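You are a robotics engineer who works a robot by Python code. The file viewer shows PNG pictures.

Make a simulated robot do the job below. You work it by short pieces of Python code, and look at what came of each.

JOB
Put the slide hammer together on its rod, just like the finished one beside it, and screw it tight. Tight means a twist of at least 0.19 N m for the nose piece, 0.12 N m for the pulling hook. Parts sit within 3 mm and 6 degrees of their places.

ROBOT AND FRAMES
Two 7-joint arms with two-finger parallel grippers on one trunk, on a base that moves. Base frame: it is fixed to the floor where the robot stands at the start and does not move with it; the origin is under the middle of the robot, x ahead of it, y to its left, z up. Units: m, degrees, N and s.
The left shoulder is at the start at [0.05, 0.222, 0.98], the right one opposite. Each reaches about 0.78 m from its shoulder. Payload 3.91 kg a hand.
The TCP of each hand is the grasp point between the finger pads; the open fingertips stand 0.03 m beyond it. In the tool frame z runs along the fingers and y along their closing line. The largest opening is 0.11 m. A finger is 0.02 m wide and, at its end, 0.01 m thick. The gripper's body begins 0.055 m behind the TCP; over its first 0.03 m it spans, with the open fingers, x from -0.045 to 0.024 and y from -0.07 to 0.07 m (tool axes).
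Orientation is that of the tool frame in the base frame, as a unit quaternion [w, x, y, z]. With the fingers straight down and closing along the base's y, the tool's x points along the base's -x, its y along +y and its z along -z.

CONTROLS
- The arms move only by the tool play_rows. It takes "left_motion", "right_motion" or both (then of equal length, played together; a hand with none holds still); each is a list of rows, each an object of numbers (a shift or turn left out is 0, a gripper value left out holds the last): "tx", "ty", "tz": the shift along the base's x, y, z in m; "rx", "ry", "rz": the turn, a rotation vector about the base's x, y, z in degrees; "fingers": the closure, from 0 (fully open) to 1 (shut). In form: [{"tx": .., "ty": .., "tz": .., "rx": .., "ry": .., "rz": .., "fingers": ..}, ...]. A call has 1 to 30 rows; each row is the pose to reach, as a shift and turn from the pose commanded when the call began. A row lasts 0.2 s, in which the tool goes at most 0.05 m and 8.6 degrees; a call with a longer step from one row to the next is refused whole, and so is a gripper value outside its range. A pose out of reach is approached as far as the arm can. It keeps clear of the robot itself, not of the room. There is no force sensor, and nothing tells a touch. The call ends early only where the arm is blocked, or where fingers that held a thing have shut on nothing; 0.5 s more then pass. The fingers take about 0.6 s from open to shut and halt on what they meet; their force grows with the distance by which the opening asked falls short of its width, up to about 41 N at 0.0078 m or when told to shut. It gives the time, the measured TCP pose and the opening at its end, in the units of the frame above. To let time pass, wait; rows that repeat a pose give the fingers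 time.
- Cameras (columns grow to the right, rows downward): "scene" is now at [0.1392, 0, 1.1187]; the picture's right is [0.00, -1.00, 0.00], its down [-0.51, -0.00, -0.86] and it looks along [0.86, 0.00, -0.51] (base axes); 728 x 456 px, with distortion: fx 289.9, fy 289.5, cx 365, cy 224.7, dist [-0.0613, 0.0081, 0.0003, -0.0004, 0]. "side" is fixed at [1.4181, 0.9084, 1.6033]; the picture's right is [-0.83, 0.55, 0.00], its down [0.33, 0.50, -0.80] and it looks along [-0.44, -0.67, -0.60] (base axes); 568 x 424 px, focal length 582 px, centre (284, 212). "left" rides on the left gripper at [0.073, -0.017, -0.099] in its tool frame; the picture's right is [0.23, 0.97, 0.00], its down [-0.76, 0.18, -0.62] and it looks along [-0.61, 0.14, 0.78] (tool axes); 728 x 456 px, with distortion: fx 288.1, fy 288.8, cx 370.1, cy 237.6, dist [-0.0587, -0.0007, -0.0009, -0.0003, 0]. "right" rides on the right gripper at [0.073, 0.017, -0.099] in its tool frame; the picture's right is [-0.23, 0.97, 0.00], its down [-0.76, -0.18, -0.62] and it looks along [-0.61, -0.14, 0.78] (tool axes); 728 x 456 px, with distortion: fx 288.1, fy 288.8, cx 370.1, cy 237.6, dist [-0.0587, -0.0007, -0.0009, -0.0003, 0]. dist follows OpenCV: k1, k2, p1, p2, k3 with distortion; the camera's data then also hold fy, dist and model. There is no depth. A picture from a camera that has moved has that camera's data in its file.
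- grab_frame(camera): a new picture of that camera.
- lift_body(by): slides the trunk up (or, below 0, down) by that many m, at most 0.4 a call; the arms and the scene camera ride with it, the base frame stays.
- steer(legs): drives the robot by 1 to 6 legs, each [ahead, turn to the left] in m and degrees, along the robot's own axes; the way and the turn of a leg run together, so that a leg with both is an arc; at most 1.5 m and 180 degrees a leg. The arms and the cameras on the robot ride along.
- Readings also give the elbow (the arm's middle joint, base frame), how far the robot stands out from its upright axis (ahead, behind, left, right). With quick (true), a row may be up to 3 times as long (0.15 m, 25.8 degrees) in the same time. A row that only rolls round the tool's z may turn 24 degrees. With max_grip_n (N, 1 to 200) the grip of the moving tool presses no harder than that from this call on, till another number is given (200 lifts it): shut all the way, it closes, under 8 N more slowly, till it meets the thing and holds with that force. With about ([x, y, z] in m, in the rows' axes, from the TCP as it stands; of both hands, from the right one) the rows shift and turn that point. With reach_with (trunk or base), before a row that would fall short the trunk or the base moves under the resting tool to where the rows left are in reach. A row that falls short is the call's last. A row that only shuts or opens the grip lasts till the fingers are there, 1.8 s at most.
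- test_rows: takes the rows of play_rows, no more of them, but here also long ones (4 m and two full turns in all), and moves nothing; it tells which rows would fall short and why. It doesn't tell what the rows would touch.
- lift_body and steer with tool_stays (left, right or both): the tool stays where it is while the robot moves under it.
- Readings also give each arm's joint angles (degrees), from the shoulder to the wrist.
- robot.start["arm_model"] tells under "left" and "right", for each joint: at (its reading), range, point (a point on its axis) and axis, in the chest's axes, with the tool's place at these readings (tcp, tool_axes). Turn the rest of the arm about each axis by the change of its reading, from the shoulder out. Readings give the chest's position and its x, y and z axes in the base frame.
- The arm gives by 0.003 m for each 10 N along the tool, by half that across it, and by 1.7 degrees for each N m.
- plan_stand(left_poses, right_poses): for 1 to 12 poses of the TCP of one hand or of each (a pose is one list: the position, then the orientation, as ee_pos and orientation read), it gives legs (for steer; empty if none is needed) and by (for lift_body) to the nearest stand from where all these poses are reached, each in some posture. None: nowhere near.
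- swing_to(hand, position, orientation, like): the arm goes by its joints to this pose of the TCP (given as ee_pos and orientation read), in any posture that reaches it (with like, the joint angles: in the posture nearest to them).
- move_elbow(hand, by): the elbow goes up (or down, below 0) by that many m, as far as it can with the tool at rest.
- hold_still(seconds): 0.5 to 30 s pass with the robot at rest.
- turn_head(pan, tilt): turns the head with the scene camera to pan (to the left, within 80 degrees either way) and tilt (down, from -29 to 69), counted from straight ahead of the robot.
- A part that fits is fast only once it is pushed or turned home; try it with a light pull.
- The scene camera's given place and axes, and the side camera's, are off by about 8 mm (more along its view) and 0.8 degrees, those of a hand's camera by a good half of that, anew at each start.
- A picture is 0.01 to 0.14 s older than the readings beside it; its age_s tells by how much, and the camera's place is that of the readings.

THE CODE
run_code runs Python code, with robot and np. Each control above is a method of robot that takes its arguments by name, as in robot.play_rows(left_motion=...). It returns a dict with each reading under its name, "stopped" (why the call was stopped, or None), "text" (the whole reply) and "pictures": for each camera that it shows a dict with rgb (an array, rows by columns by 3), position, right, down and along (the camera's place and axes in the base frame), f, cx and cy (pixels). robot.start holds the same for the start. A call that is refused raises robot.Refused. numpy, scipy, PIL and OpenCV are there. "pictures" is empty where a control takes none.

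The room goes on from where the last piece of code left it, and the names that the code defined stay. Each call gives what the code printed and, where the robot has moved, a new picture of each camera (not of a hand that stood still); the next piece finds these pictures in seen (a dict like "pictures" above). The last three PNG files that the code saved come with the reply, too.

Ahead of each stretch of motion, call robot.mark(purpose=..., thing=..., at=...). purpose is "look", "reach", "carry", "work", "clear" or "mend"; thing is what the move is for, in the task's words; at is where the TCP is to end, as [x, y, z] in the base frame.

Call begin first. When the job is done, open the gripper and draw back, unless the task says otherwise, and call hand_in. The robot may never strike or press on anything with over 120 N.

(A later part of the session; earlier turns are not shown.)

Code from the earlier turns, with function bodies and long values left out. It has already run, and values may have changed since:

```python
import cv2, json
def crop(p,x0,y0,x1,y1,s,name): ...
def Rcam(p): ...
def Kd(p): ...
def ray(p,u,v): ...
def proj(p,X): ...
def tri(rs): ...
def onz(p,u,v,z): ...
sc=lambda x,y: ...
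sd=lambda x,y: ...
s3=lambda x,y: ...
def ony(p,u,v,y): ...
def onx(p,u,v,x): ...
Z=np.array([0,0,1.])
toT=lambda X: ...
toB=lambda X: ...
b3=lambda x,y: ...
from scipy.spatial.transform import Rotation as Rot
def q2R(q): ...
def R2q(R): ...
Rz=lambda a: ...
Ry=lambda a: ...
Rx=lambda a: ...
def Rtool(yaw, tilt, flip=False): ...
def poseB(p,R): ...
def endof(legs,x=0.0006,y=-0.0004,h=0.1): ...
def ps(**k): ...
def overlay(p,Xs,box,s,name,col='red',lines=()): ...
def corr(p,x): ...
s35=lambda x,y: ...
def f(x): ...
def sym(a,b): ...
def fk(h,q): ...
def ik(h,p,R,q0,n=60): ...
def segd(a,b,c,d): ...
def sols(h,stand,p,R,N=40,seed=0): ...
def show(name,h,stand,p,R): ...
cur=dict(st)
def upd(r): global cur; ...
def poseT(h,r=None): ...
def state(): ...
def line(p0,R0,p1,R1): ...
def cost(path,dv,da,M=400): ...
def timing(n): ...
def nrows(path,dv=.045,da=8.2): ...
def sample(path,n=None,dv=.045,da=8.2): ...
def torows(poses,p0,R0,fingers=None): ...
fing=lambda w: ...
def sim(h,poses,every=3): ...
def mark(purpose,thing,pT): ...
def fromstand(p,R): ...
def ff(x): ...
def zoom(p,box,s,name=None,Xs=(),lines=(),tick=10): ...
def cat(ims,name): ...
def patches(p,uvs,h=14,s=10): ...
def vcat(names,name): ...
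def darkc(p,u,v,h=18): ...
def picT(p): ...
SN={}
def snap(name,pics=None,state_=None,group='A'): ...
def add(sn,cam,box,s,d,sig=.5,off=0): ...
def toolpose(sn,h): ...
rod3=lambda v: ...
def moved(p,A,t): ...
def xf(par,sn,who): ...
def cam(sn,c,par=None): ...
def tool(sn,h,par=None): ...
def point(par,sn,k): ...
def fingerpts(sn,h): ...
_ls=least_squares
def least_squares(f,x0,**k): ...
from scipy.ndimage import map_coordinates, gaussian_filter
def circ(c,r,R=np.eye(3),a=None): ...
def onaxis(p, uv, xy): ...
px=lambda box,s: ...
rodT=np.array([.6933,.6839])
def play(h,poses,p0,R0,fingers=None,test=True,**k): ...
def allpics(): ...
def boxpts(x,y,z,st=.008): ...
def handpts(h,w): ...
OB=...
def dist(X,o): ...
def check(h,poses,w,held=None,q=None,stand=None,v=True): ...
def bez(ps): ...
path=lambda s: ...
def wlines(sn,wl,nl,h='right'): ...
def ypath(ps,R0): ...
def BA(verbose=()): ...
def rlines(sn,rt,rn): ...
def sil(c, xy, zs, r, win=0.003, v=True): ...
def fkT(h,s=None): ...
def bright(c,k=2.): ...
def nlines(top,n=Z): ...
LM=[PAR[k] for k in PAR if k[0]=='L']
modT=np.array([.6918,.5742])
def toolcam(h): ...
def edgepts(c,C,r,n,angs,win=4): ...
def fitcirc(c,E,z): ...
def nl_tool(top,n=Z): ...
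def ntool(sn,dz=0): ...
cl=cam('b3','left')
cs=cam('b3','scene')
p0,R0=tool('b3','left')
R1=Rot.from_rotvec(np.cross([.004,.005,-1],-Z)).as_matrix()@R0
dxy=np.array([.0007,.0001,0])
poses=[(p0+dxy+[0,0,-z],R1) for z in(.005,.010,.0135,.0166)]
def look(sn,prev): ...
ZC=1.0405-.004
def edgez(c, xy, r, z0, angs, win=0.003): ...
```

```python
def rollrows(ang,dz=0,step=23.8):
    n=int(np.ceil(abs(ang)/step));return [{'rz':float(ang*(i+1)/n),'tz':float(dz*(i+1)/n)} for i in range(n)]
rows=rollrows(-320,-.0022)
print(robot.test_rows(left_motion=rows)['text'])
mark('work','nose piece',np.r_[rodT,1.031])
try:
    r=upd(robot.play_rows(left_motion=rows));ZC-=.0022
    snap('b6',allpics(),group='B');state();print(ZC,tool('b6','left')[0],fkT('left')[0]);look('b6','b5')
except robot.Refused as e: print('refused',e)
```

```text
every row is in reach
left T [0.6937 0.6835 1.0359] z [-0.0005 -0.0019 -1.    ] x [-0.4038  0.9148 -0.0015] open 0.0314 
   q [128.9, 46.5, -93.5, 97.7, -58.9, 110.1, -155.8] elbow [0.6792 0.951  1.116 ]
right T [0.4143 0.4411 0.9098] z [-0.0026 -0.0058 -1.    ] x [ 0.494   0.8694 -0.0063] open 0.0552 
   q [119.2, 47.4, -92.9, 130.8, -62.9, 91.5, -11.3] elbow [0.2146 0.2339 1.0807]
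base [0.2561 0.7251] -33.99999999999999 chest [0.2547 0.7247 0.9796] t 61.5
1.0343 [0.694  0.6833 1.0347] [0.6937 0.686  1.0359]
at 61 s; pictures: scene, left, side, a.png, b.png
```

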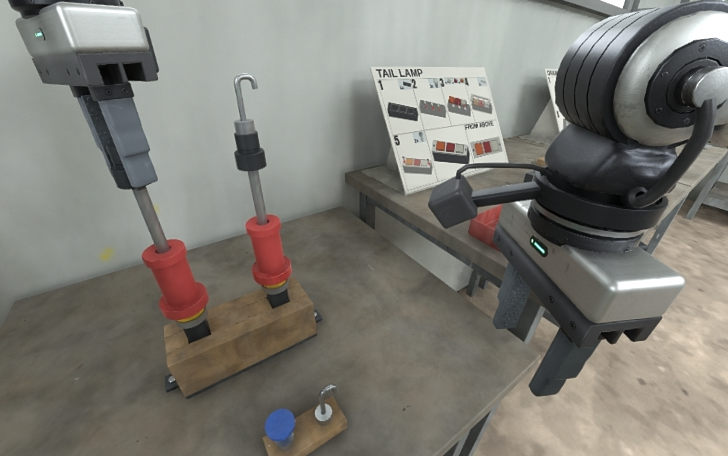

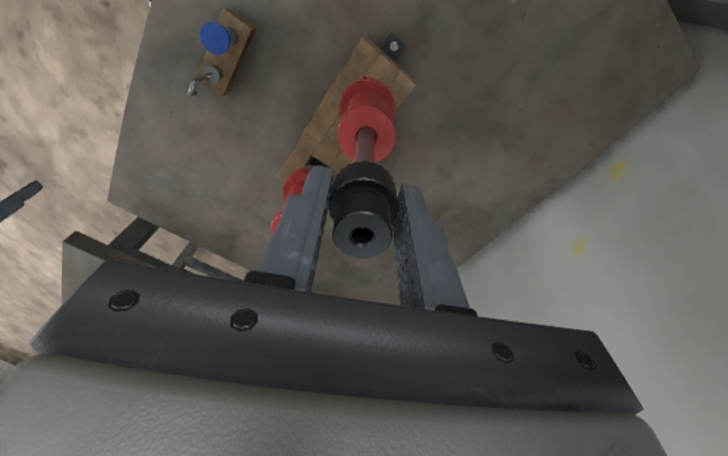

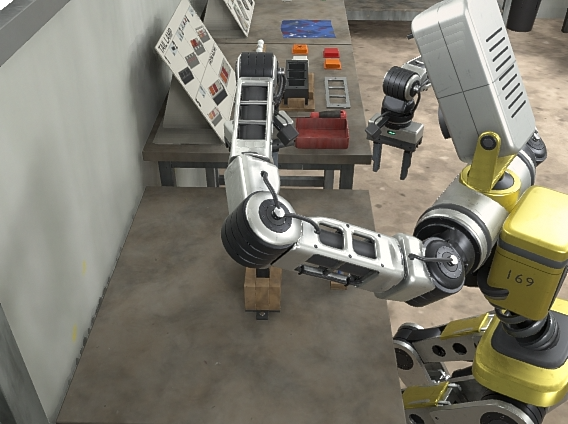

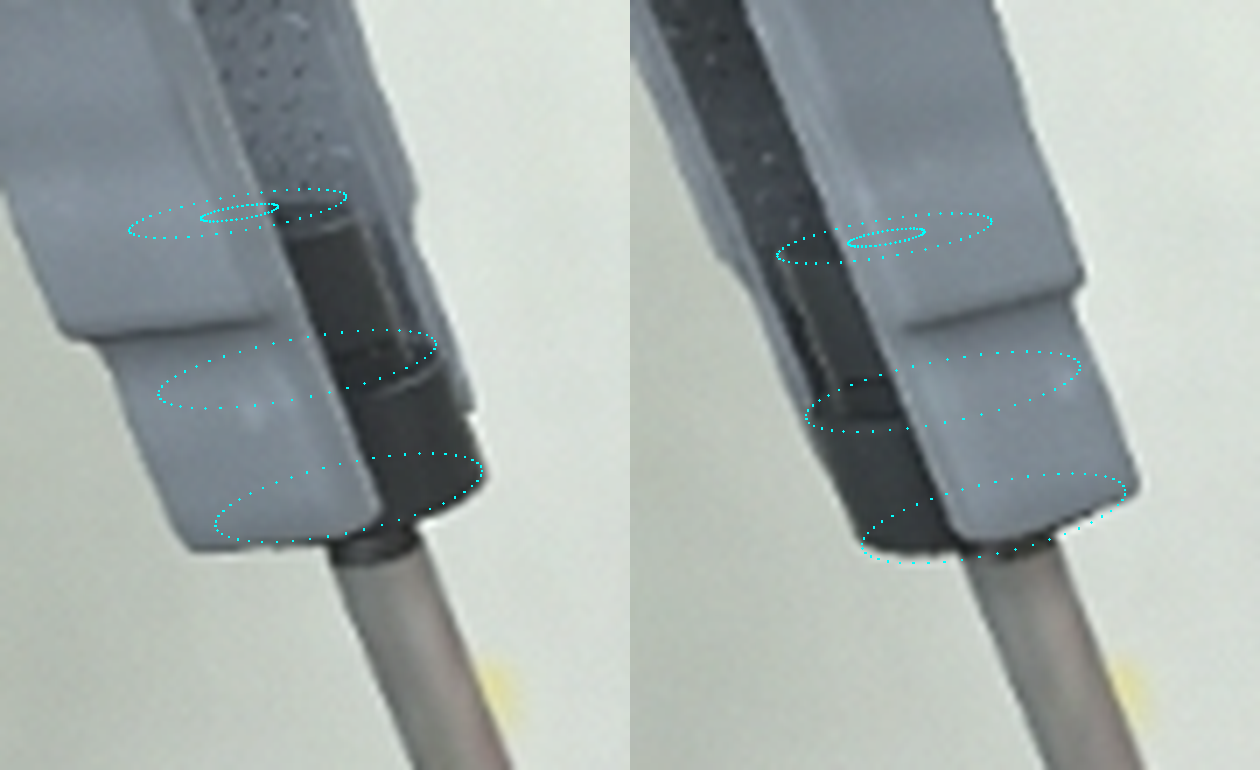

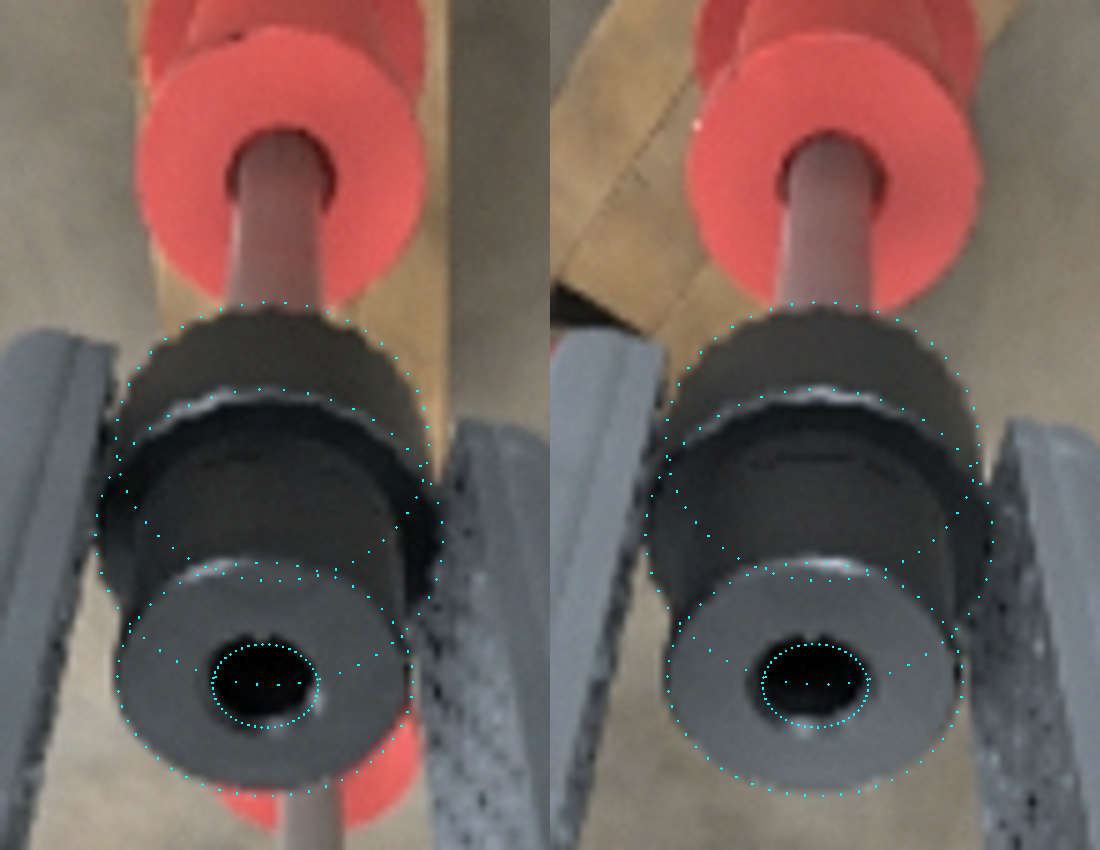

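```python
def nosez(sn):
    c=cam(sn,'scene');return edgez(c,rodT,.0155,1.001,range(-60,-34,5),.005),edgez(c,rodT,.0155,1.001,range(35,61,5),.005)
print('b6',nosez('b6'))
def stroke(h,back,fwd,dz,wopen,sn,grp,grip=None):
    k={} if grip is None else {'max_grip_n':grip}
    rows=[{'fingers':fing(wopen)}]+[dict(r_,fingers=fing(wopen)) for r_ in rollrows(back)];rows.append(dict(rows[-1],fingers=1))
    r=upd(robot.play_rows(**{h+'_motion':rows},**k));snap(sn+'a',allpics(),group=grp)
    print('gripped',cur[h+'_opening'],cur[h+'_joint angles'],fkT(h)[0],cur['clock'])
    if r['stopped']:return
    r=upd(robot.play_rows(**{h+'_motion':rollrows(-fwd,dz)}));snap(sn,allpics(),group=grp)
    print('turned',cur[h+'_opening'],cur[h+'_joint angles'],fkT(h)[0],cur['clock'])
    for s in(sn+'a',sn):print('yaw',[round(np.degrees(np.arctan2(R[1,0],R[0,0])),2) for R in(toolpose(s,h)[1],SN[s]['pose'][h][1],fkT(h,SN[s]['s'])[1])])
mark('work','nose piece',np.r_[rodT,1.031])
stroke('left',328,333,-.0017,.042,'b7','B');ZC-=.0017;print(ZC,nosez('b7a'),nosez('b7'));look('b7','b7a')
```

```text
b6 (1.0031, 1.0022)
gripped 0.0312 [152.2, 40.4, -126.2, 98.0, -45.8, 95.1, 160.7] [0.6937 0.6859 1.0344] 65.8
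turned 0.0312 [130.1, 46.8, -95.6, 98.3, -58.4, 108.7, -161.2] [0.6939 0.6862 1.0325] 69.1
yaw [np.float64(82.06), np.float64(82.02), np.float64(82.12)]
yaw [np.float64(108.93), np.float64(109.0), np.float64(109.24)]
1.0326 (1.0004, 1.0027) (1.0007, 0.9984)
at 69 s; pictures: scene, left, side, a.png, b.png
```

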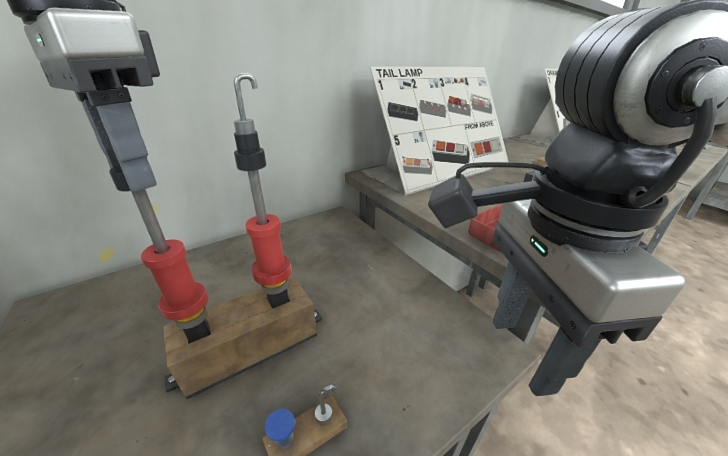

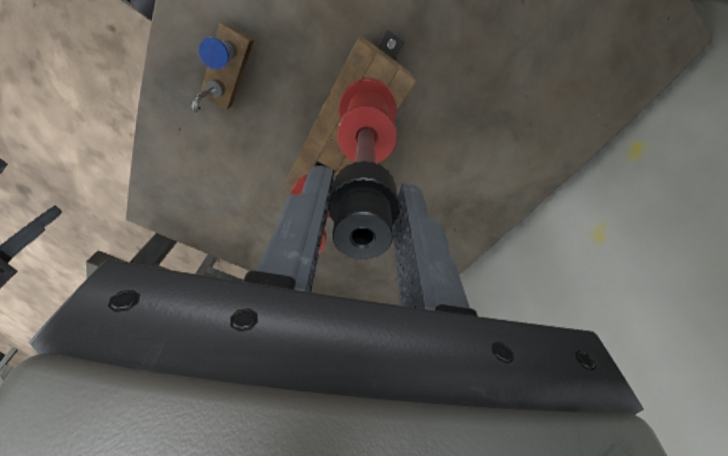

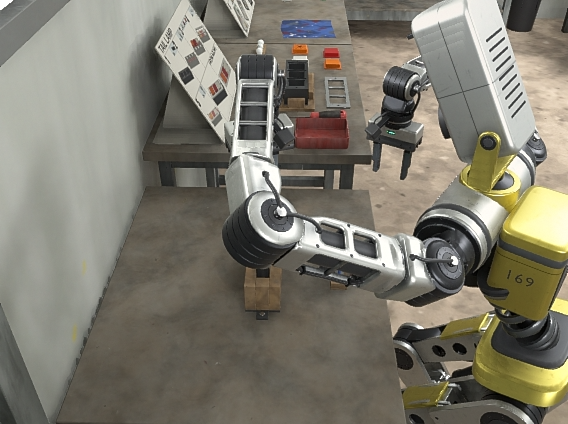

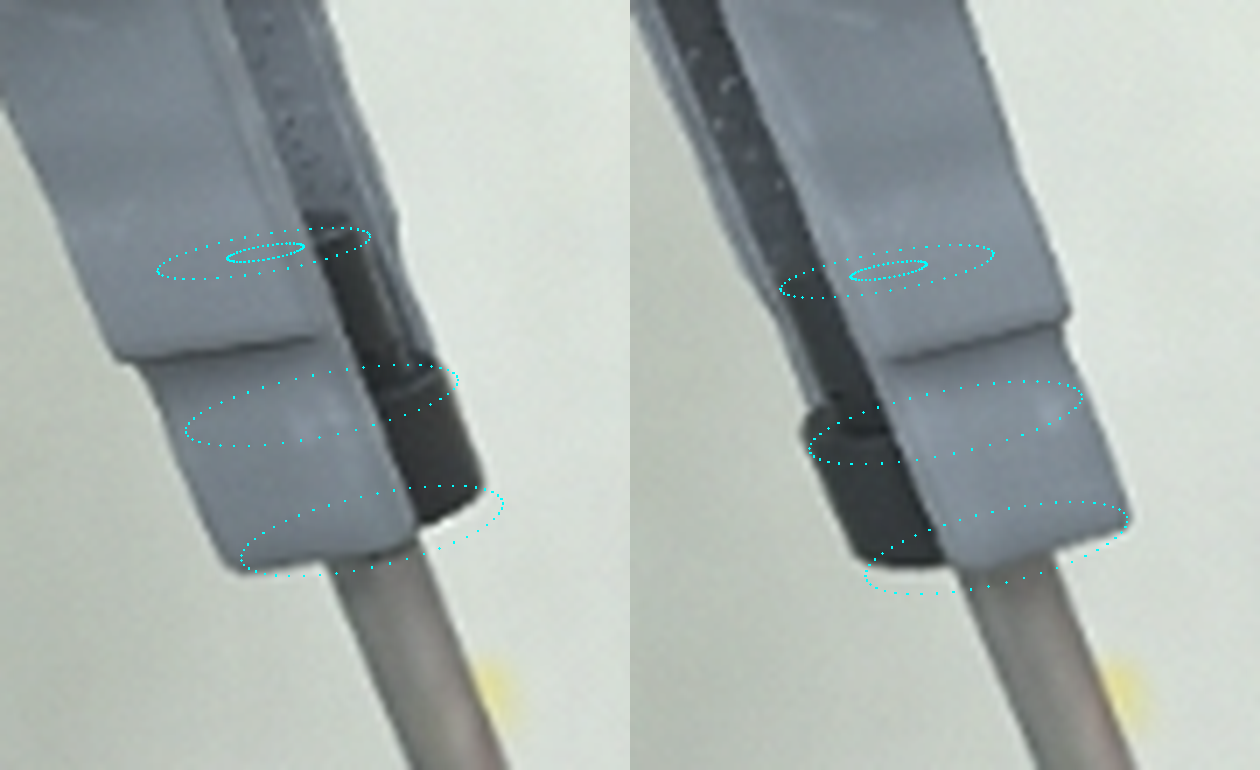

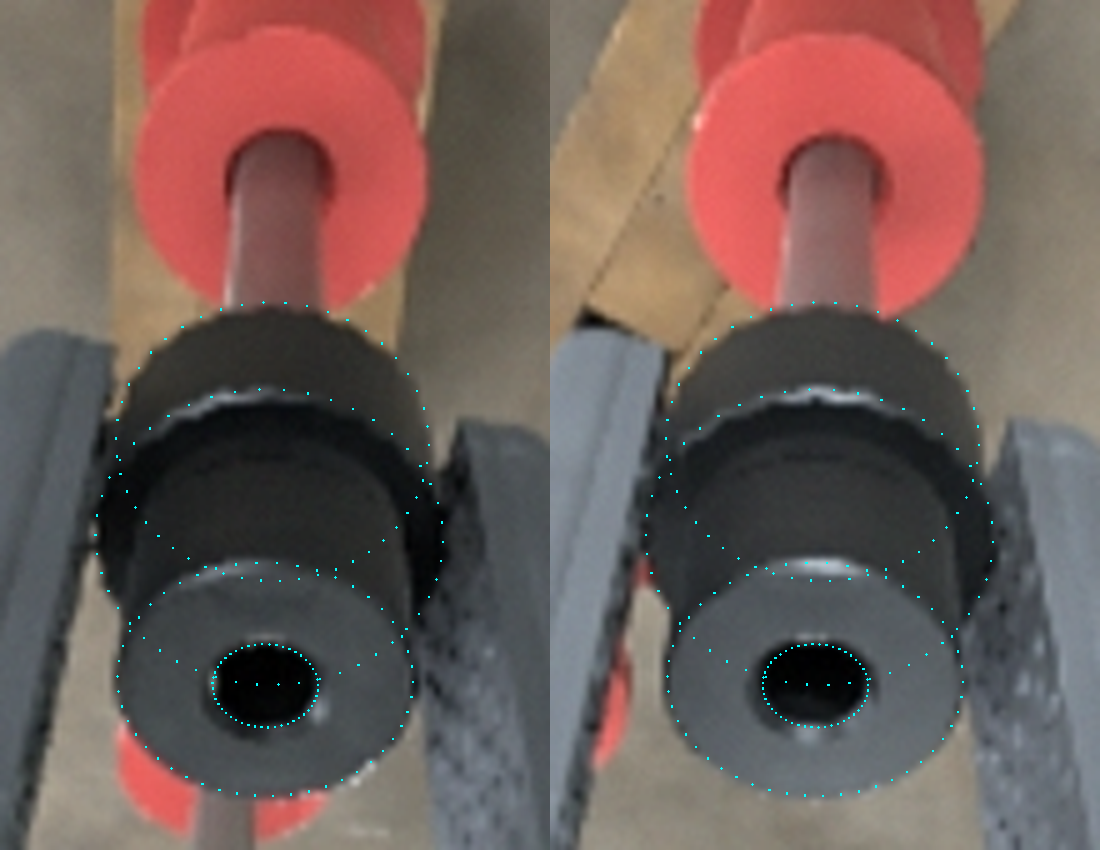

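```python
stroke('left',335,335,-.0017,.042,'b8','B');ZC-=.0017;print(ZC,nosez('b8a'),nosez('b8'));look('b8','b8a')
```

```text
gripped 0.0315 [153.3, 39.7, -128.1, 98.3, -45.0, 94.0, 161.8] [0.6935 0.6856 1.0325] 73.8
turned 0.0314 [128.4, 46.9, -93.6, 98.6, -59.2, 109.5, -160.8] [0.6934 0.686  1.0305] 77.3
yaw [np.float64(83.82), np.float64(83.77), np.float64(83.91)]
yaw [np.float64(108.74), np.float64(108.68), np.float64(108.87)]
1.0309 (0.9988, 1.0011) (0.9993, 0.997)
at 77 s; pictures: scene, side, a.png, b.png
```

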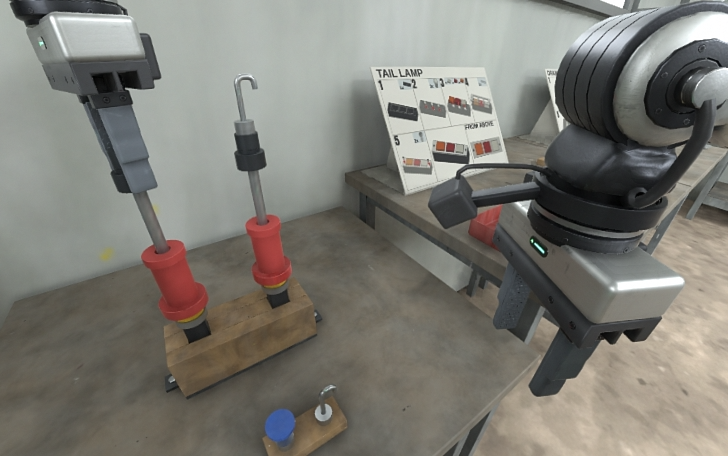

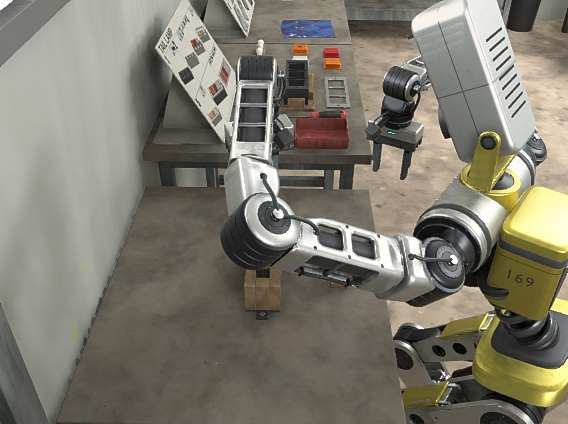

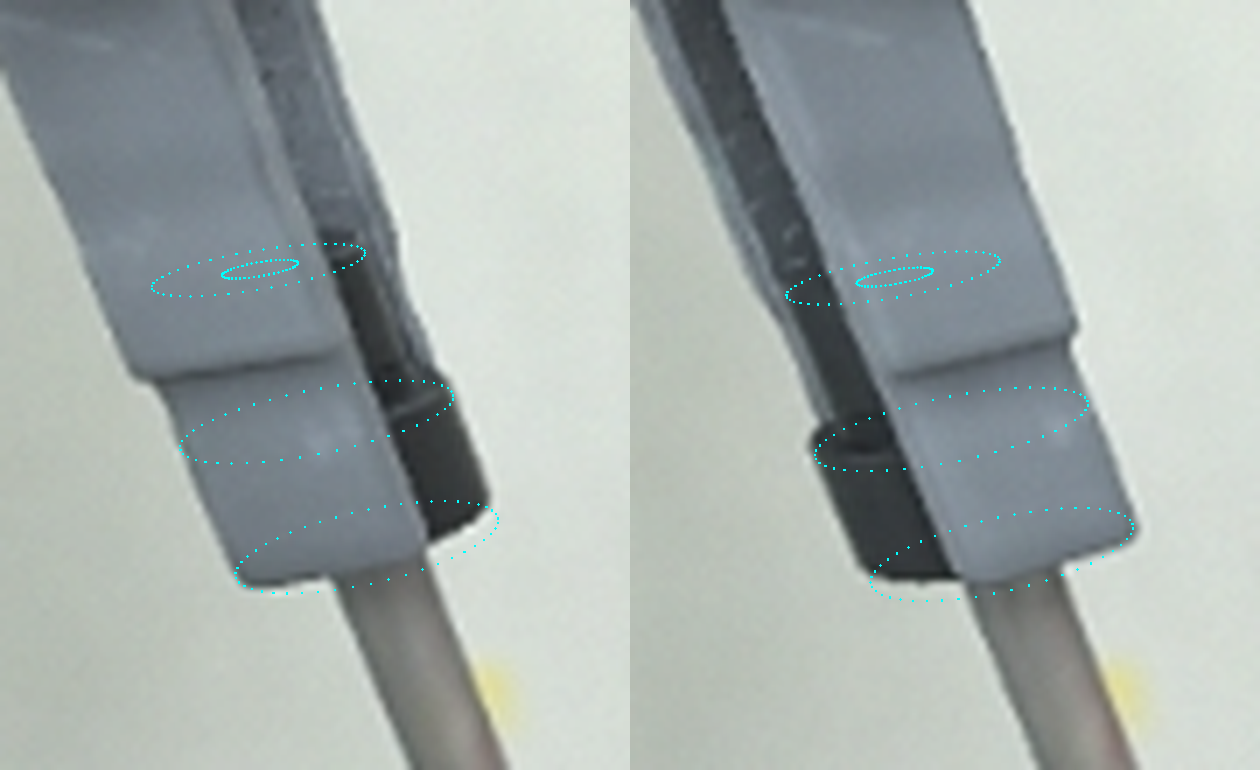

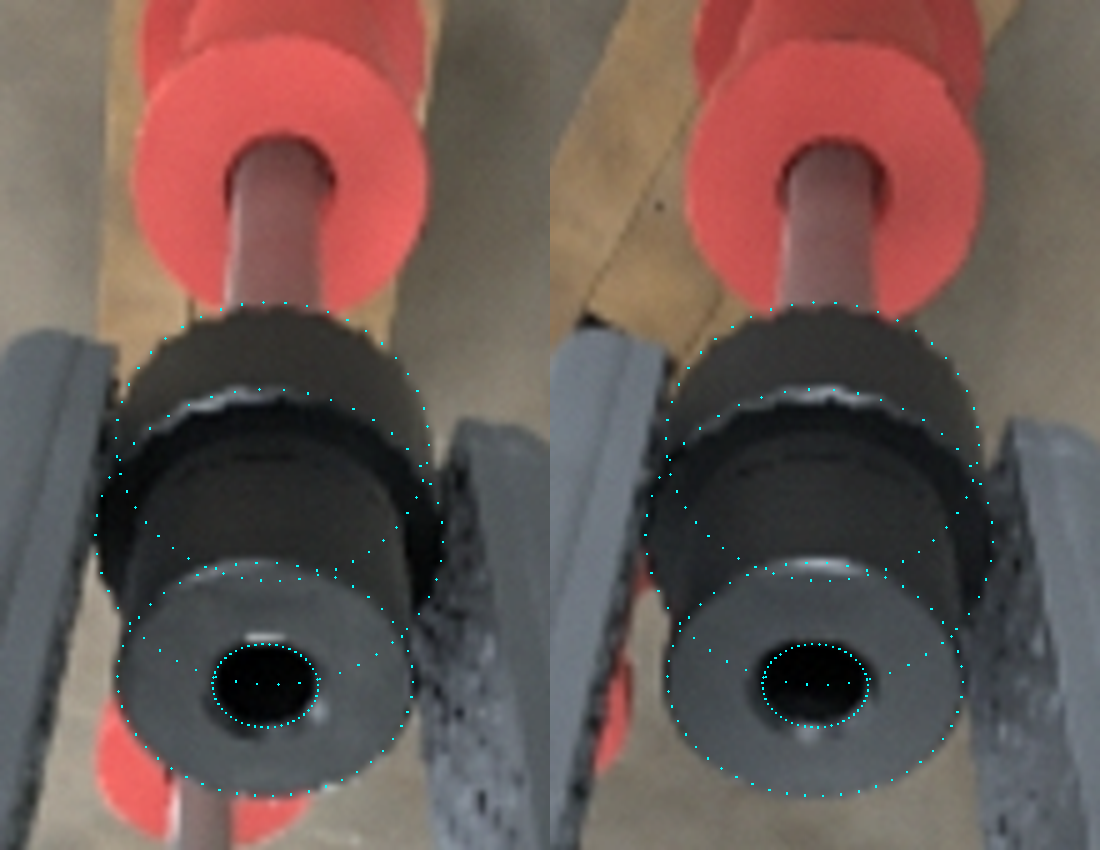

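```python
stroke('left',335,335,-.0016,.042,'b9','B');ZC-=.0016;print(ZC,nosez('b9a'),nosez('b9'));look('b9','b9a')
```

```text
gripped 0.0308 [152.1, 40.4, -126.5, 98.5, -46.0, 94.6, 162.8] [0.6937 0.6856 1.031 ] 82.2
turned 0.0308 [127.1, 47.1, -92.2, 98.9, -59.9, 109.8, -160.3] [0.6938 0.6856 1.0284] 85.7
yaw [np.float64(83.92), np.float64(84.03), np.float64(84.08)]
yaw [np.float64(108.83), np.float64(108.84), np.float64(108.93)]
1.0292999999999999 (0.9969, 0.9993) (0.9977, 0.9978)
at 86 s; pictures: scene, side, a.png, b.png
```

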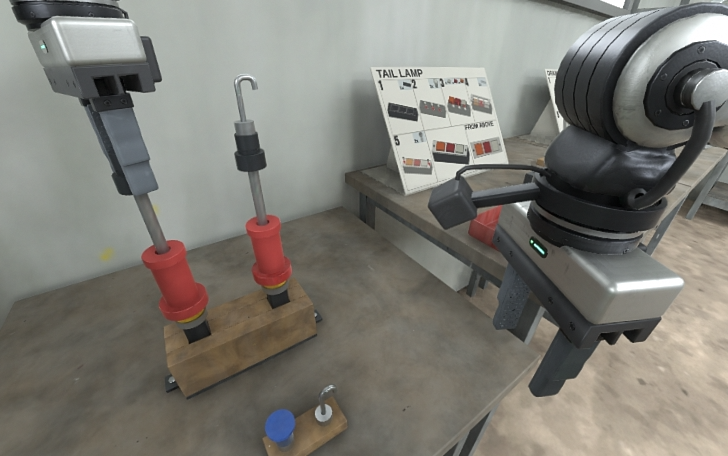

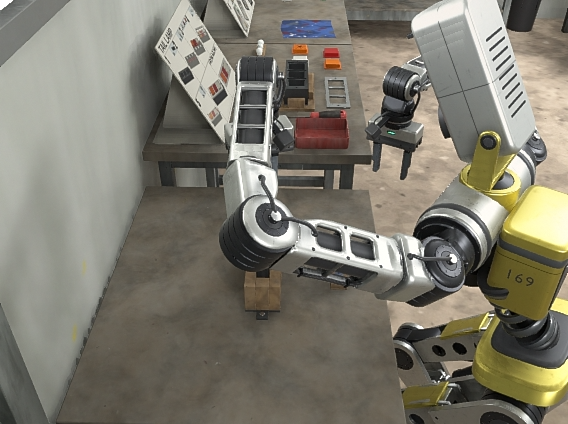

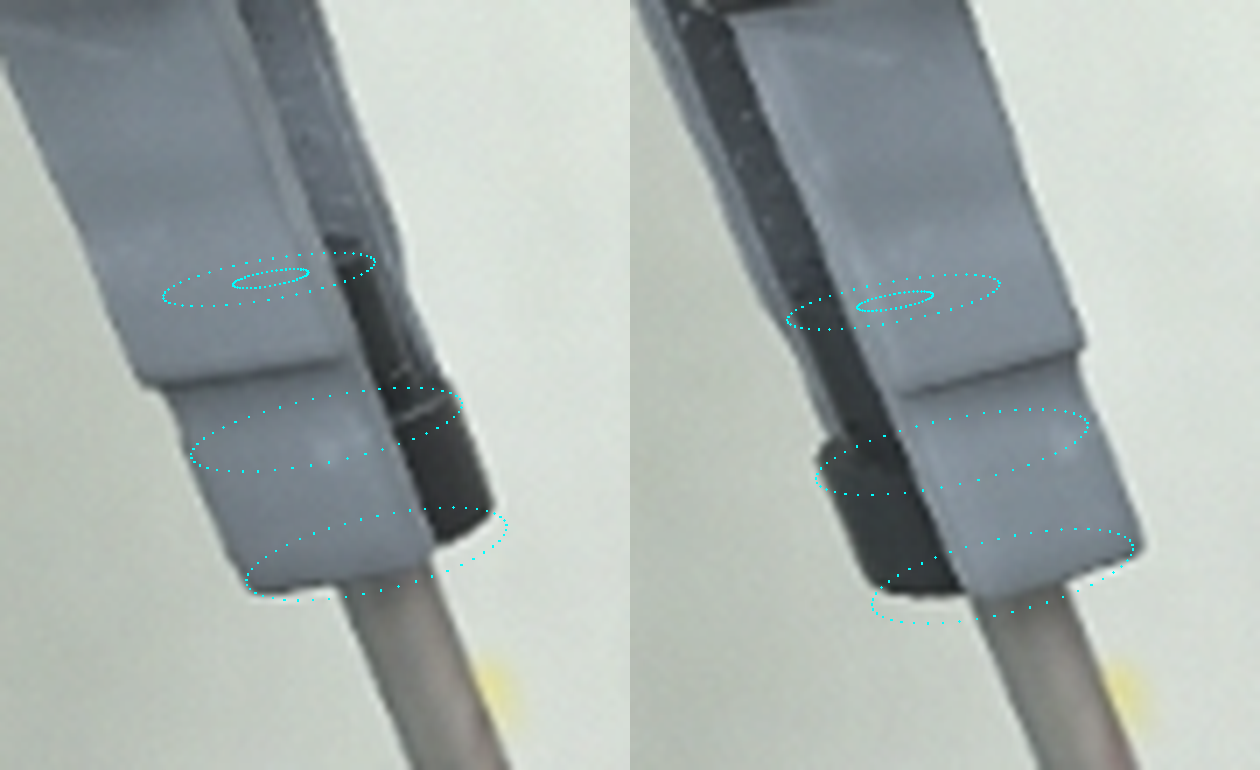

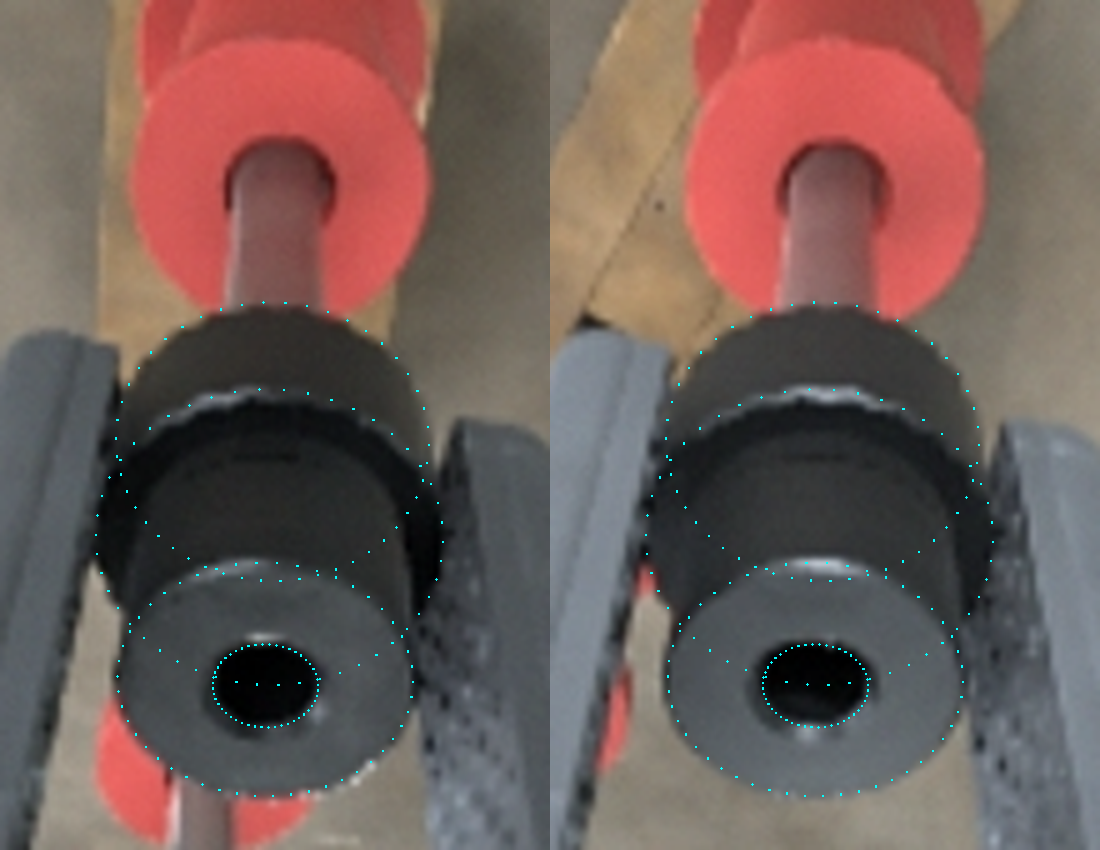

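```python
def yaws(sn,h): return np.array([np.degrees(np.arctan2(R[1,0],R[0,0])) for R in(toolpose(sn,h)[1],SN[sn]['pose'][h][1],fkT(h,SN[sn]['s'])[1])])
wrap=lambda a:(a+180)%360-180
def regrip(h,back,wopen,sn,grp,**k):
    rows=[{'fingers':fing(wopen)}]+[dict(r_,fingers=fing(wopen)) for r_ in rollrows(back)];rows.append(dict(rows[-1],fingers=1))
    r=upd(robot.play_rows(**{h+'_motion':rows},**k));snap(sn,allpics(),group=grp);return r
YC=109.0+214
regrip('left',214,.042,'c0','B');print(cur['left_opening'],wrap(yaws('c0','left')-YC),nosez('c0'))
for i,a in enumerate((71,47.5,47.5,47.5)):
    r=upd(robot.play_rows(left_motion=rollrows(-a,-.0001)));YC-=a;sn='c%d'%(i+1);snap(sn,allpics(),group='B')
    lag=wrap(yaws(sn,'left')-YC);print(sn,cur['left_opening'],lag,nosez(sn),cur['left_joint angles'])
    if lag.mean()>.3 or r['stopped']:break
look(sn,'c0')
```

```text
0.0308 [ 0.0125 -0.0809  0.1018] (0.9973, 0.9963)
c1 0.0305 [-0.2895 -0.3198 -0.2341] (0.9977, 0.9979) [139.4, 45.5, -108.9, 99.0, -54.0, 102.5, -22.5]
c2 0.0305 [0.3103 0.3875 0.5714] (0.9973, 0.9976) [134.8, 46.4, -102.5, 98.9, -56.4, 105.4, -67.2]
at 91 s; pictures: scene, left, side, a.png, b.png
```

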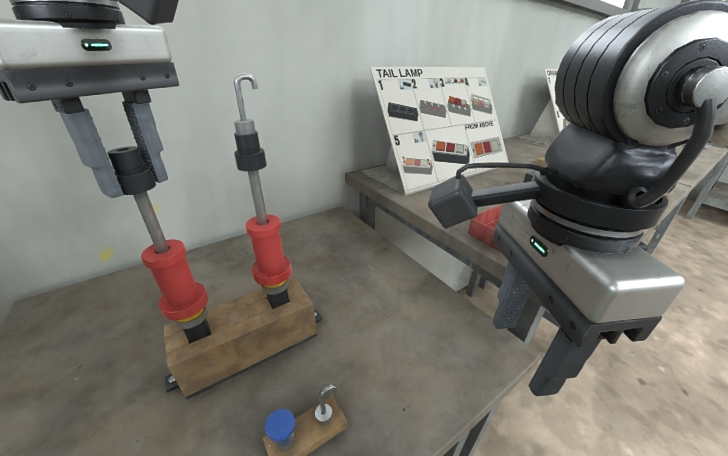

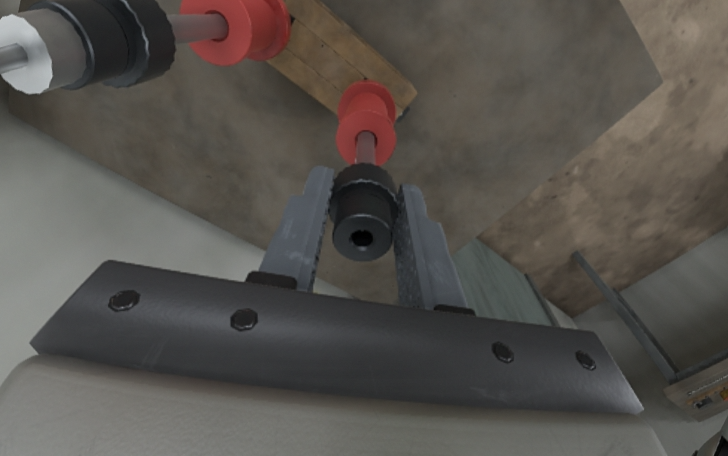

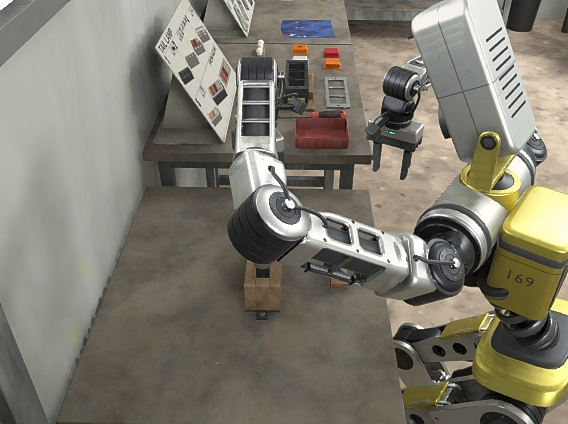

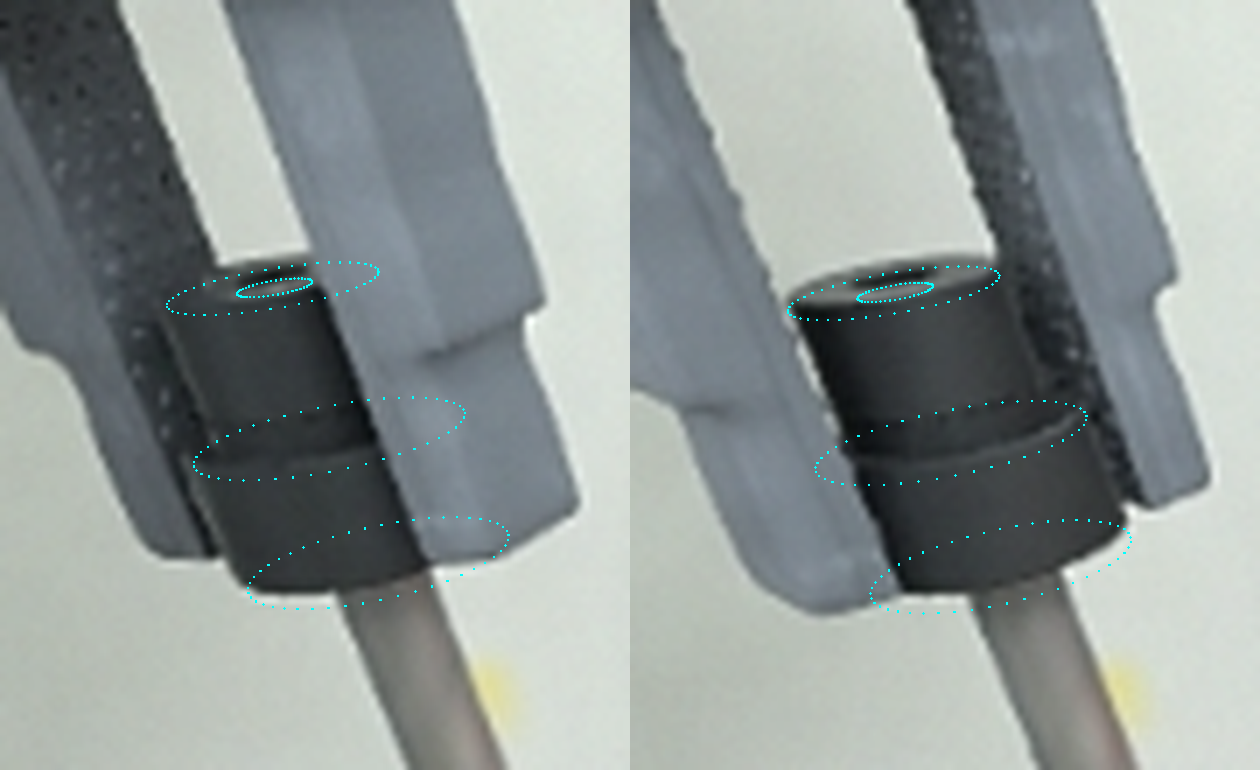

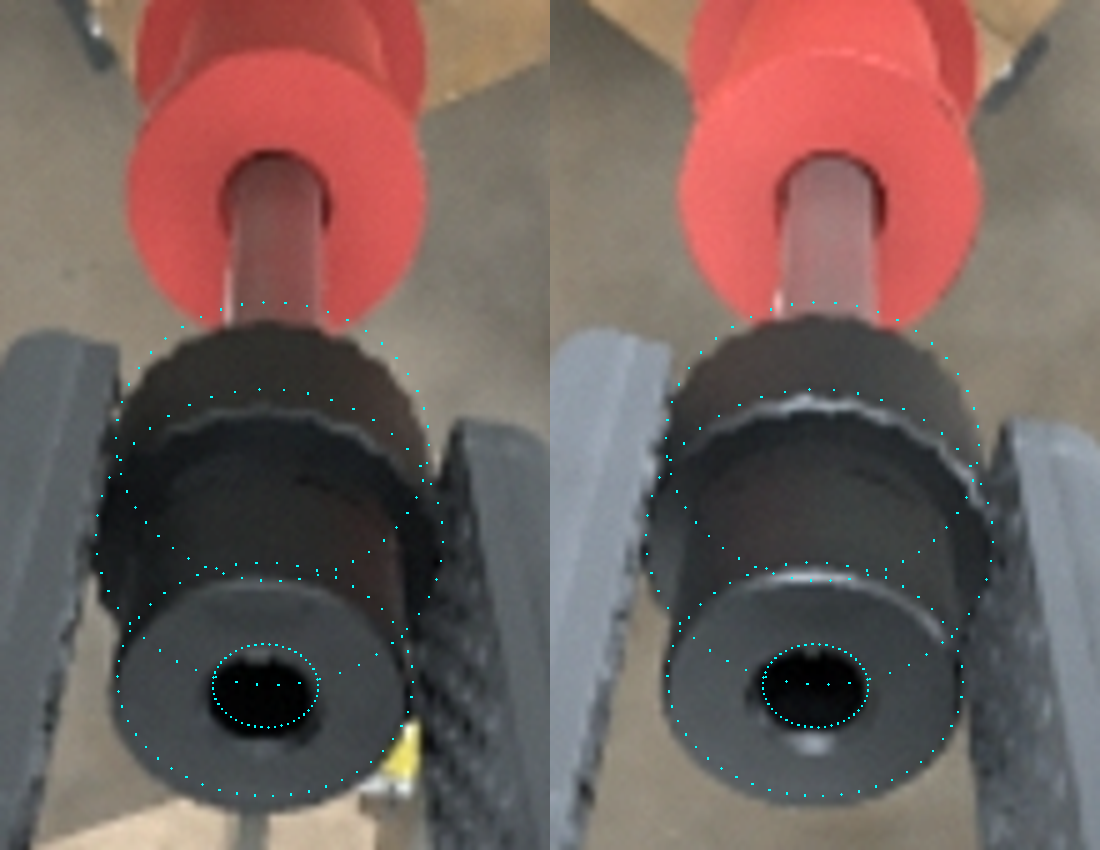

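```python
r=upd(robot.play_rows(left_motion=[{'rz':-6},{'rz':-12}]));YC-=12;snap('c3',allpics(),group='B')
print(cur['left_opening'],wrap(yaws('c3','left')-YC),nosez('c3'),cur['left_joint angles'],YC)
cat([zoom(bright(cam(s,'left'),2.6),(320,150,410,270),5) for s in('c1','c2','c3')],'b.png')
```

```text
0.0314 [0.2361 0.2272 0.3623] (0.9969, 0.997) [133.0, 46.7, -100.0, 99.0, -57.3, 106.5, -78.6] 192.5
at 93 s; pictures: scene, left, side, b.png
```

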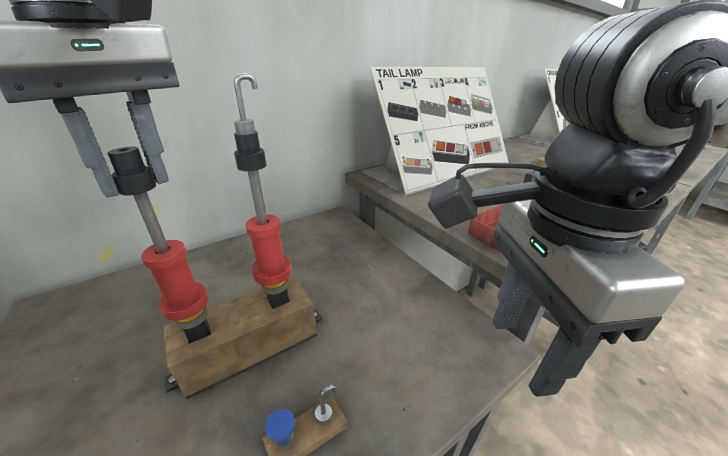

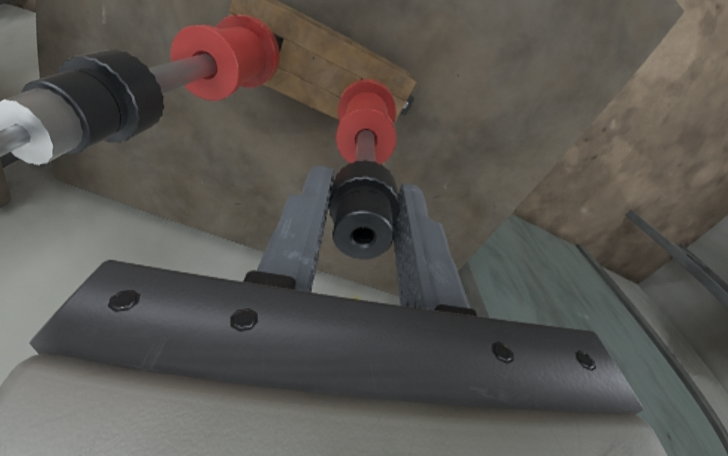

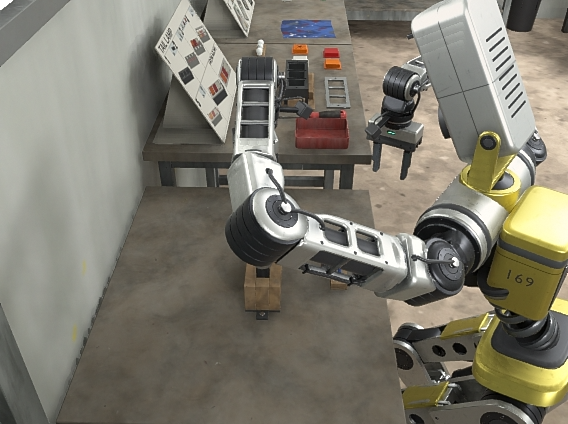

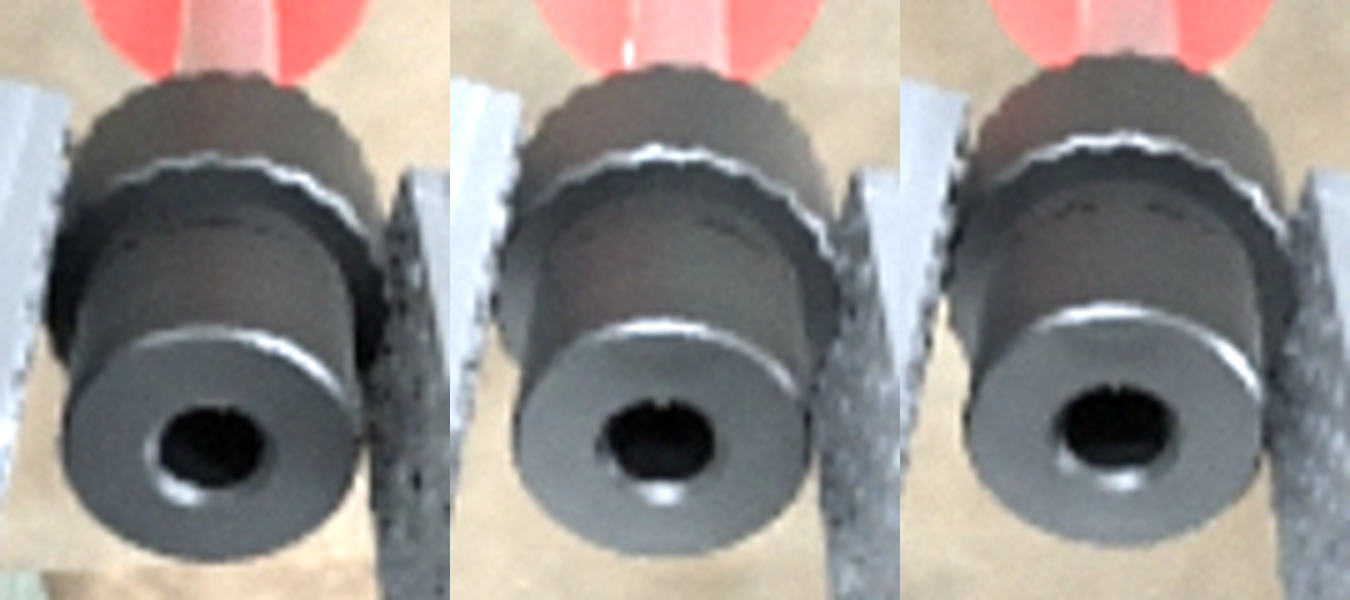

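```python
r=upd(robot.play_rows(left_motion=[{'fingers':1},{'rz':-4},{'rz':-8}],max_grip_n=36));YC-=8;snap('c4',allpics(),group='B')
print(cur['left_opening'],wrap(yaws('c4','left')-YC),nosez('c4'),cur['left_joint angles'],YC)
```

```text
0.0314 [0.4103 0.3311 0.5484] (0.9969, 0.9969) [131.8, 46.7, -98.4, 98.9, -57.8, 107.2, -85.9] 184.5
at 94 s; pictures: scene, left, side
```

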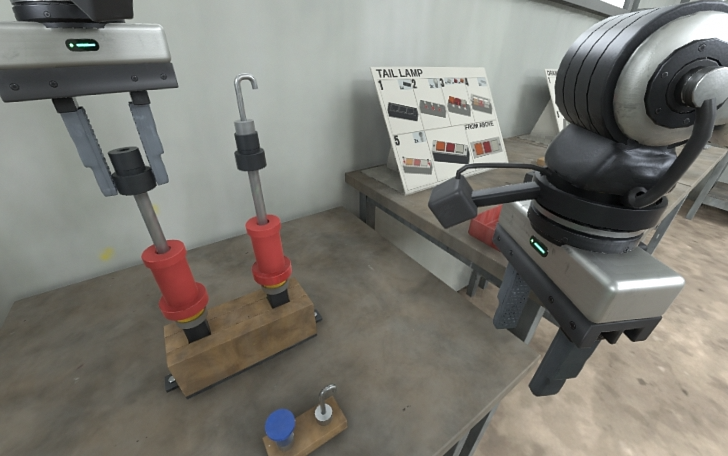

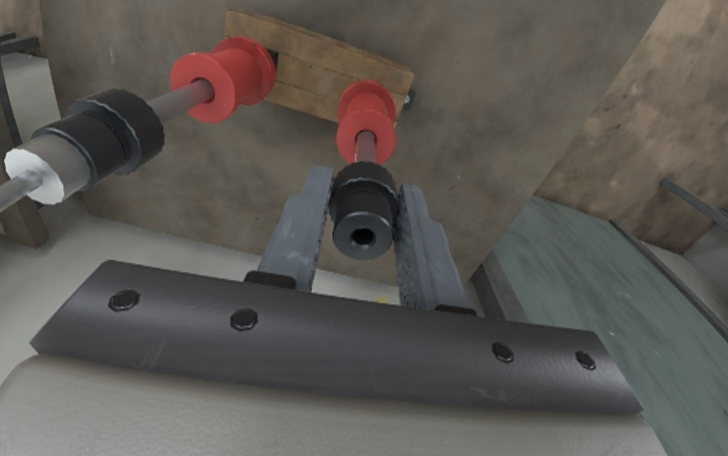

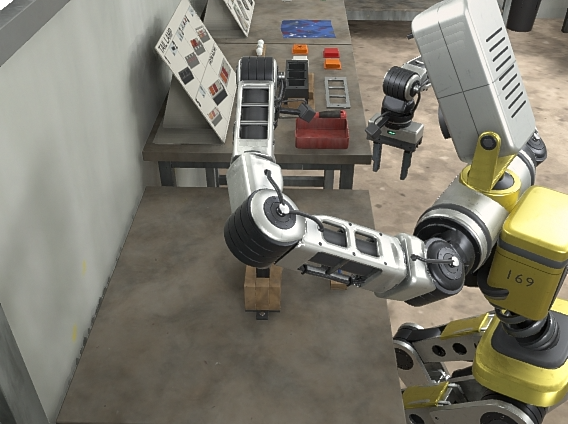

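```python
mark('clear','nose piece',np.r_[rodT+[0,.03],1.085])
r=upd(robot.play_rows(left_motion=[{'fingers':fing(.055)}]));snap('c5',allpics(),group='B')
print(cur['left_opening'],wrap(yaws('c5','left')-YC),nosez('c5'),cur['left_joint angles'],YC)
def relrot(s0,s1,h):
    # the hand's turn between two pictures, from the table's texture
    c0_=cam(s0,h);a=cv2.cvtColor(c0_['rgb'],cv2.COLOR_RGB2GRAY);b=cv2.cvtColor(SN[s1]['p'][h]['rgb'],cv2.COLOR_RGB2GRAY)
    m=np.zeros_like(a);m[:235]=255;m[140:,255:500]=0
    p=cv2.goodFeaturesToTrack(cv2.GaussianBlur(a,(0,0),1),300,.005,6,mask=m);q,ok,er=cv2.calcOpticalFlowPyrLK(a,b,p,None,winSize=(15,15))
    p=p[ok[:,0]>0,0];q=q[ok[:,0]>0,0];X=[]
    for uv in p:
        o,r_=ray(c0_,*uv);ts=np.arange(.03,2.5,.003);Pn=o+ts[:,None]*r_;dd=np.minimum(np.min([dist(Pn,ob) for ob in OB.values()],0),Pn[:,2]);X.append(Pn[np.argmax(dd<.004)] if (dd<.004).any() else Pn[-1])
    X=np.array(X);t=tool(s0,h)[0]
    f=lambda x:(proj(moved(c0_,rod3(x[:3]),t-rod3(x[:3])@t+x[3:]),X)-q).ravel()
    r_=_ls(f,np.zeros(6),x_scale=.001,loss='cauchy',f_scale=.15);print(len(p),'turn deg',np.degrees(r_.x[:3]),'shift mm',r_.x[3:]*1000,'med',np.median(abs(r_.fun)))
relrot('c4','c5','left')
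```

```text
0.0552 [-0.1464 -0.1415  0.0651] (0.9968, 0.997) [131.7, 46.6, -98.4, 98.7, -57.9, 107.3, -86.5] 184.5
299 turn deg [-0.0045 -0.0013 -0.5307] shift mm [ 0.827  -0.6626  0.0776] med 0.2711268802738971
at 94 s; pictures: scene, left, side
```

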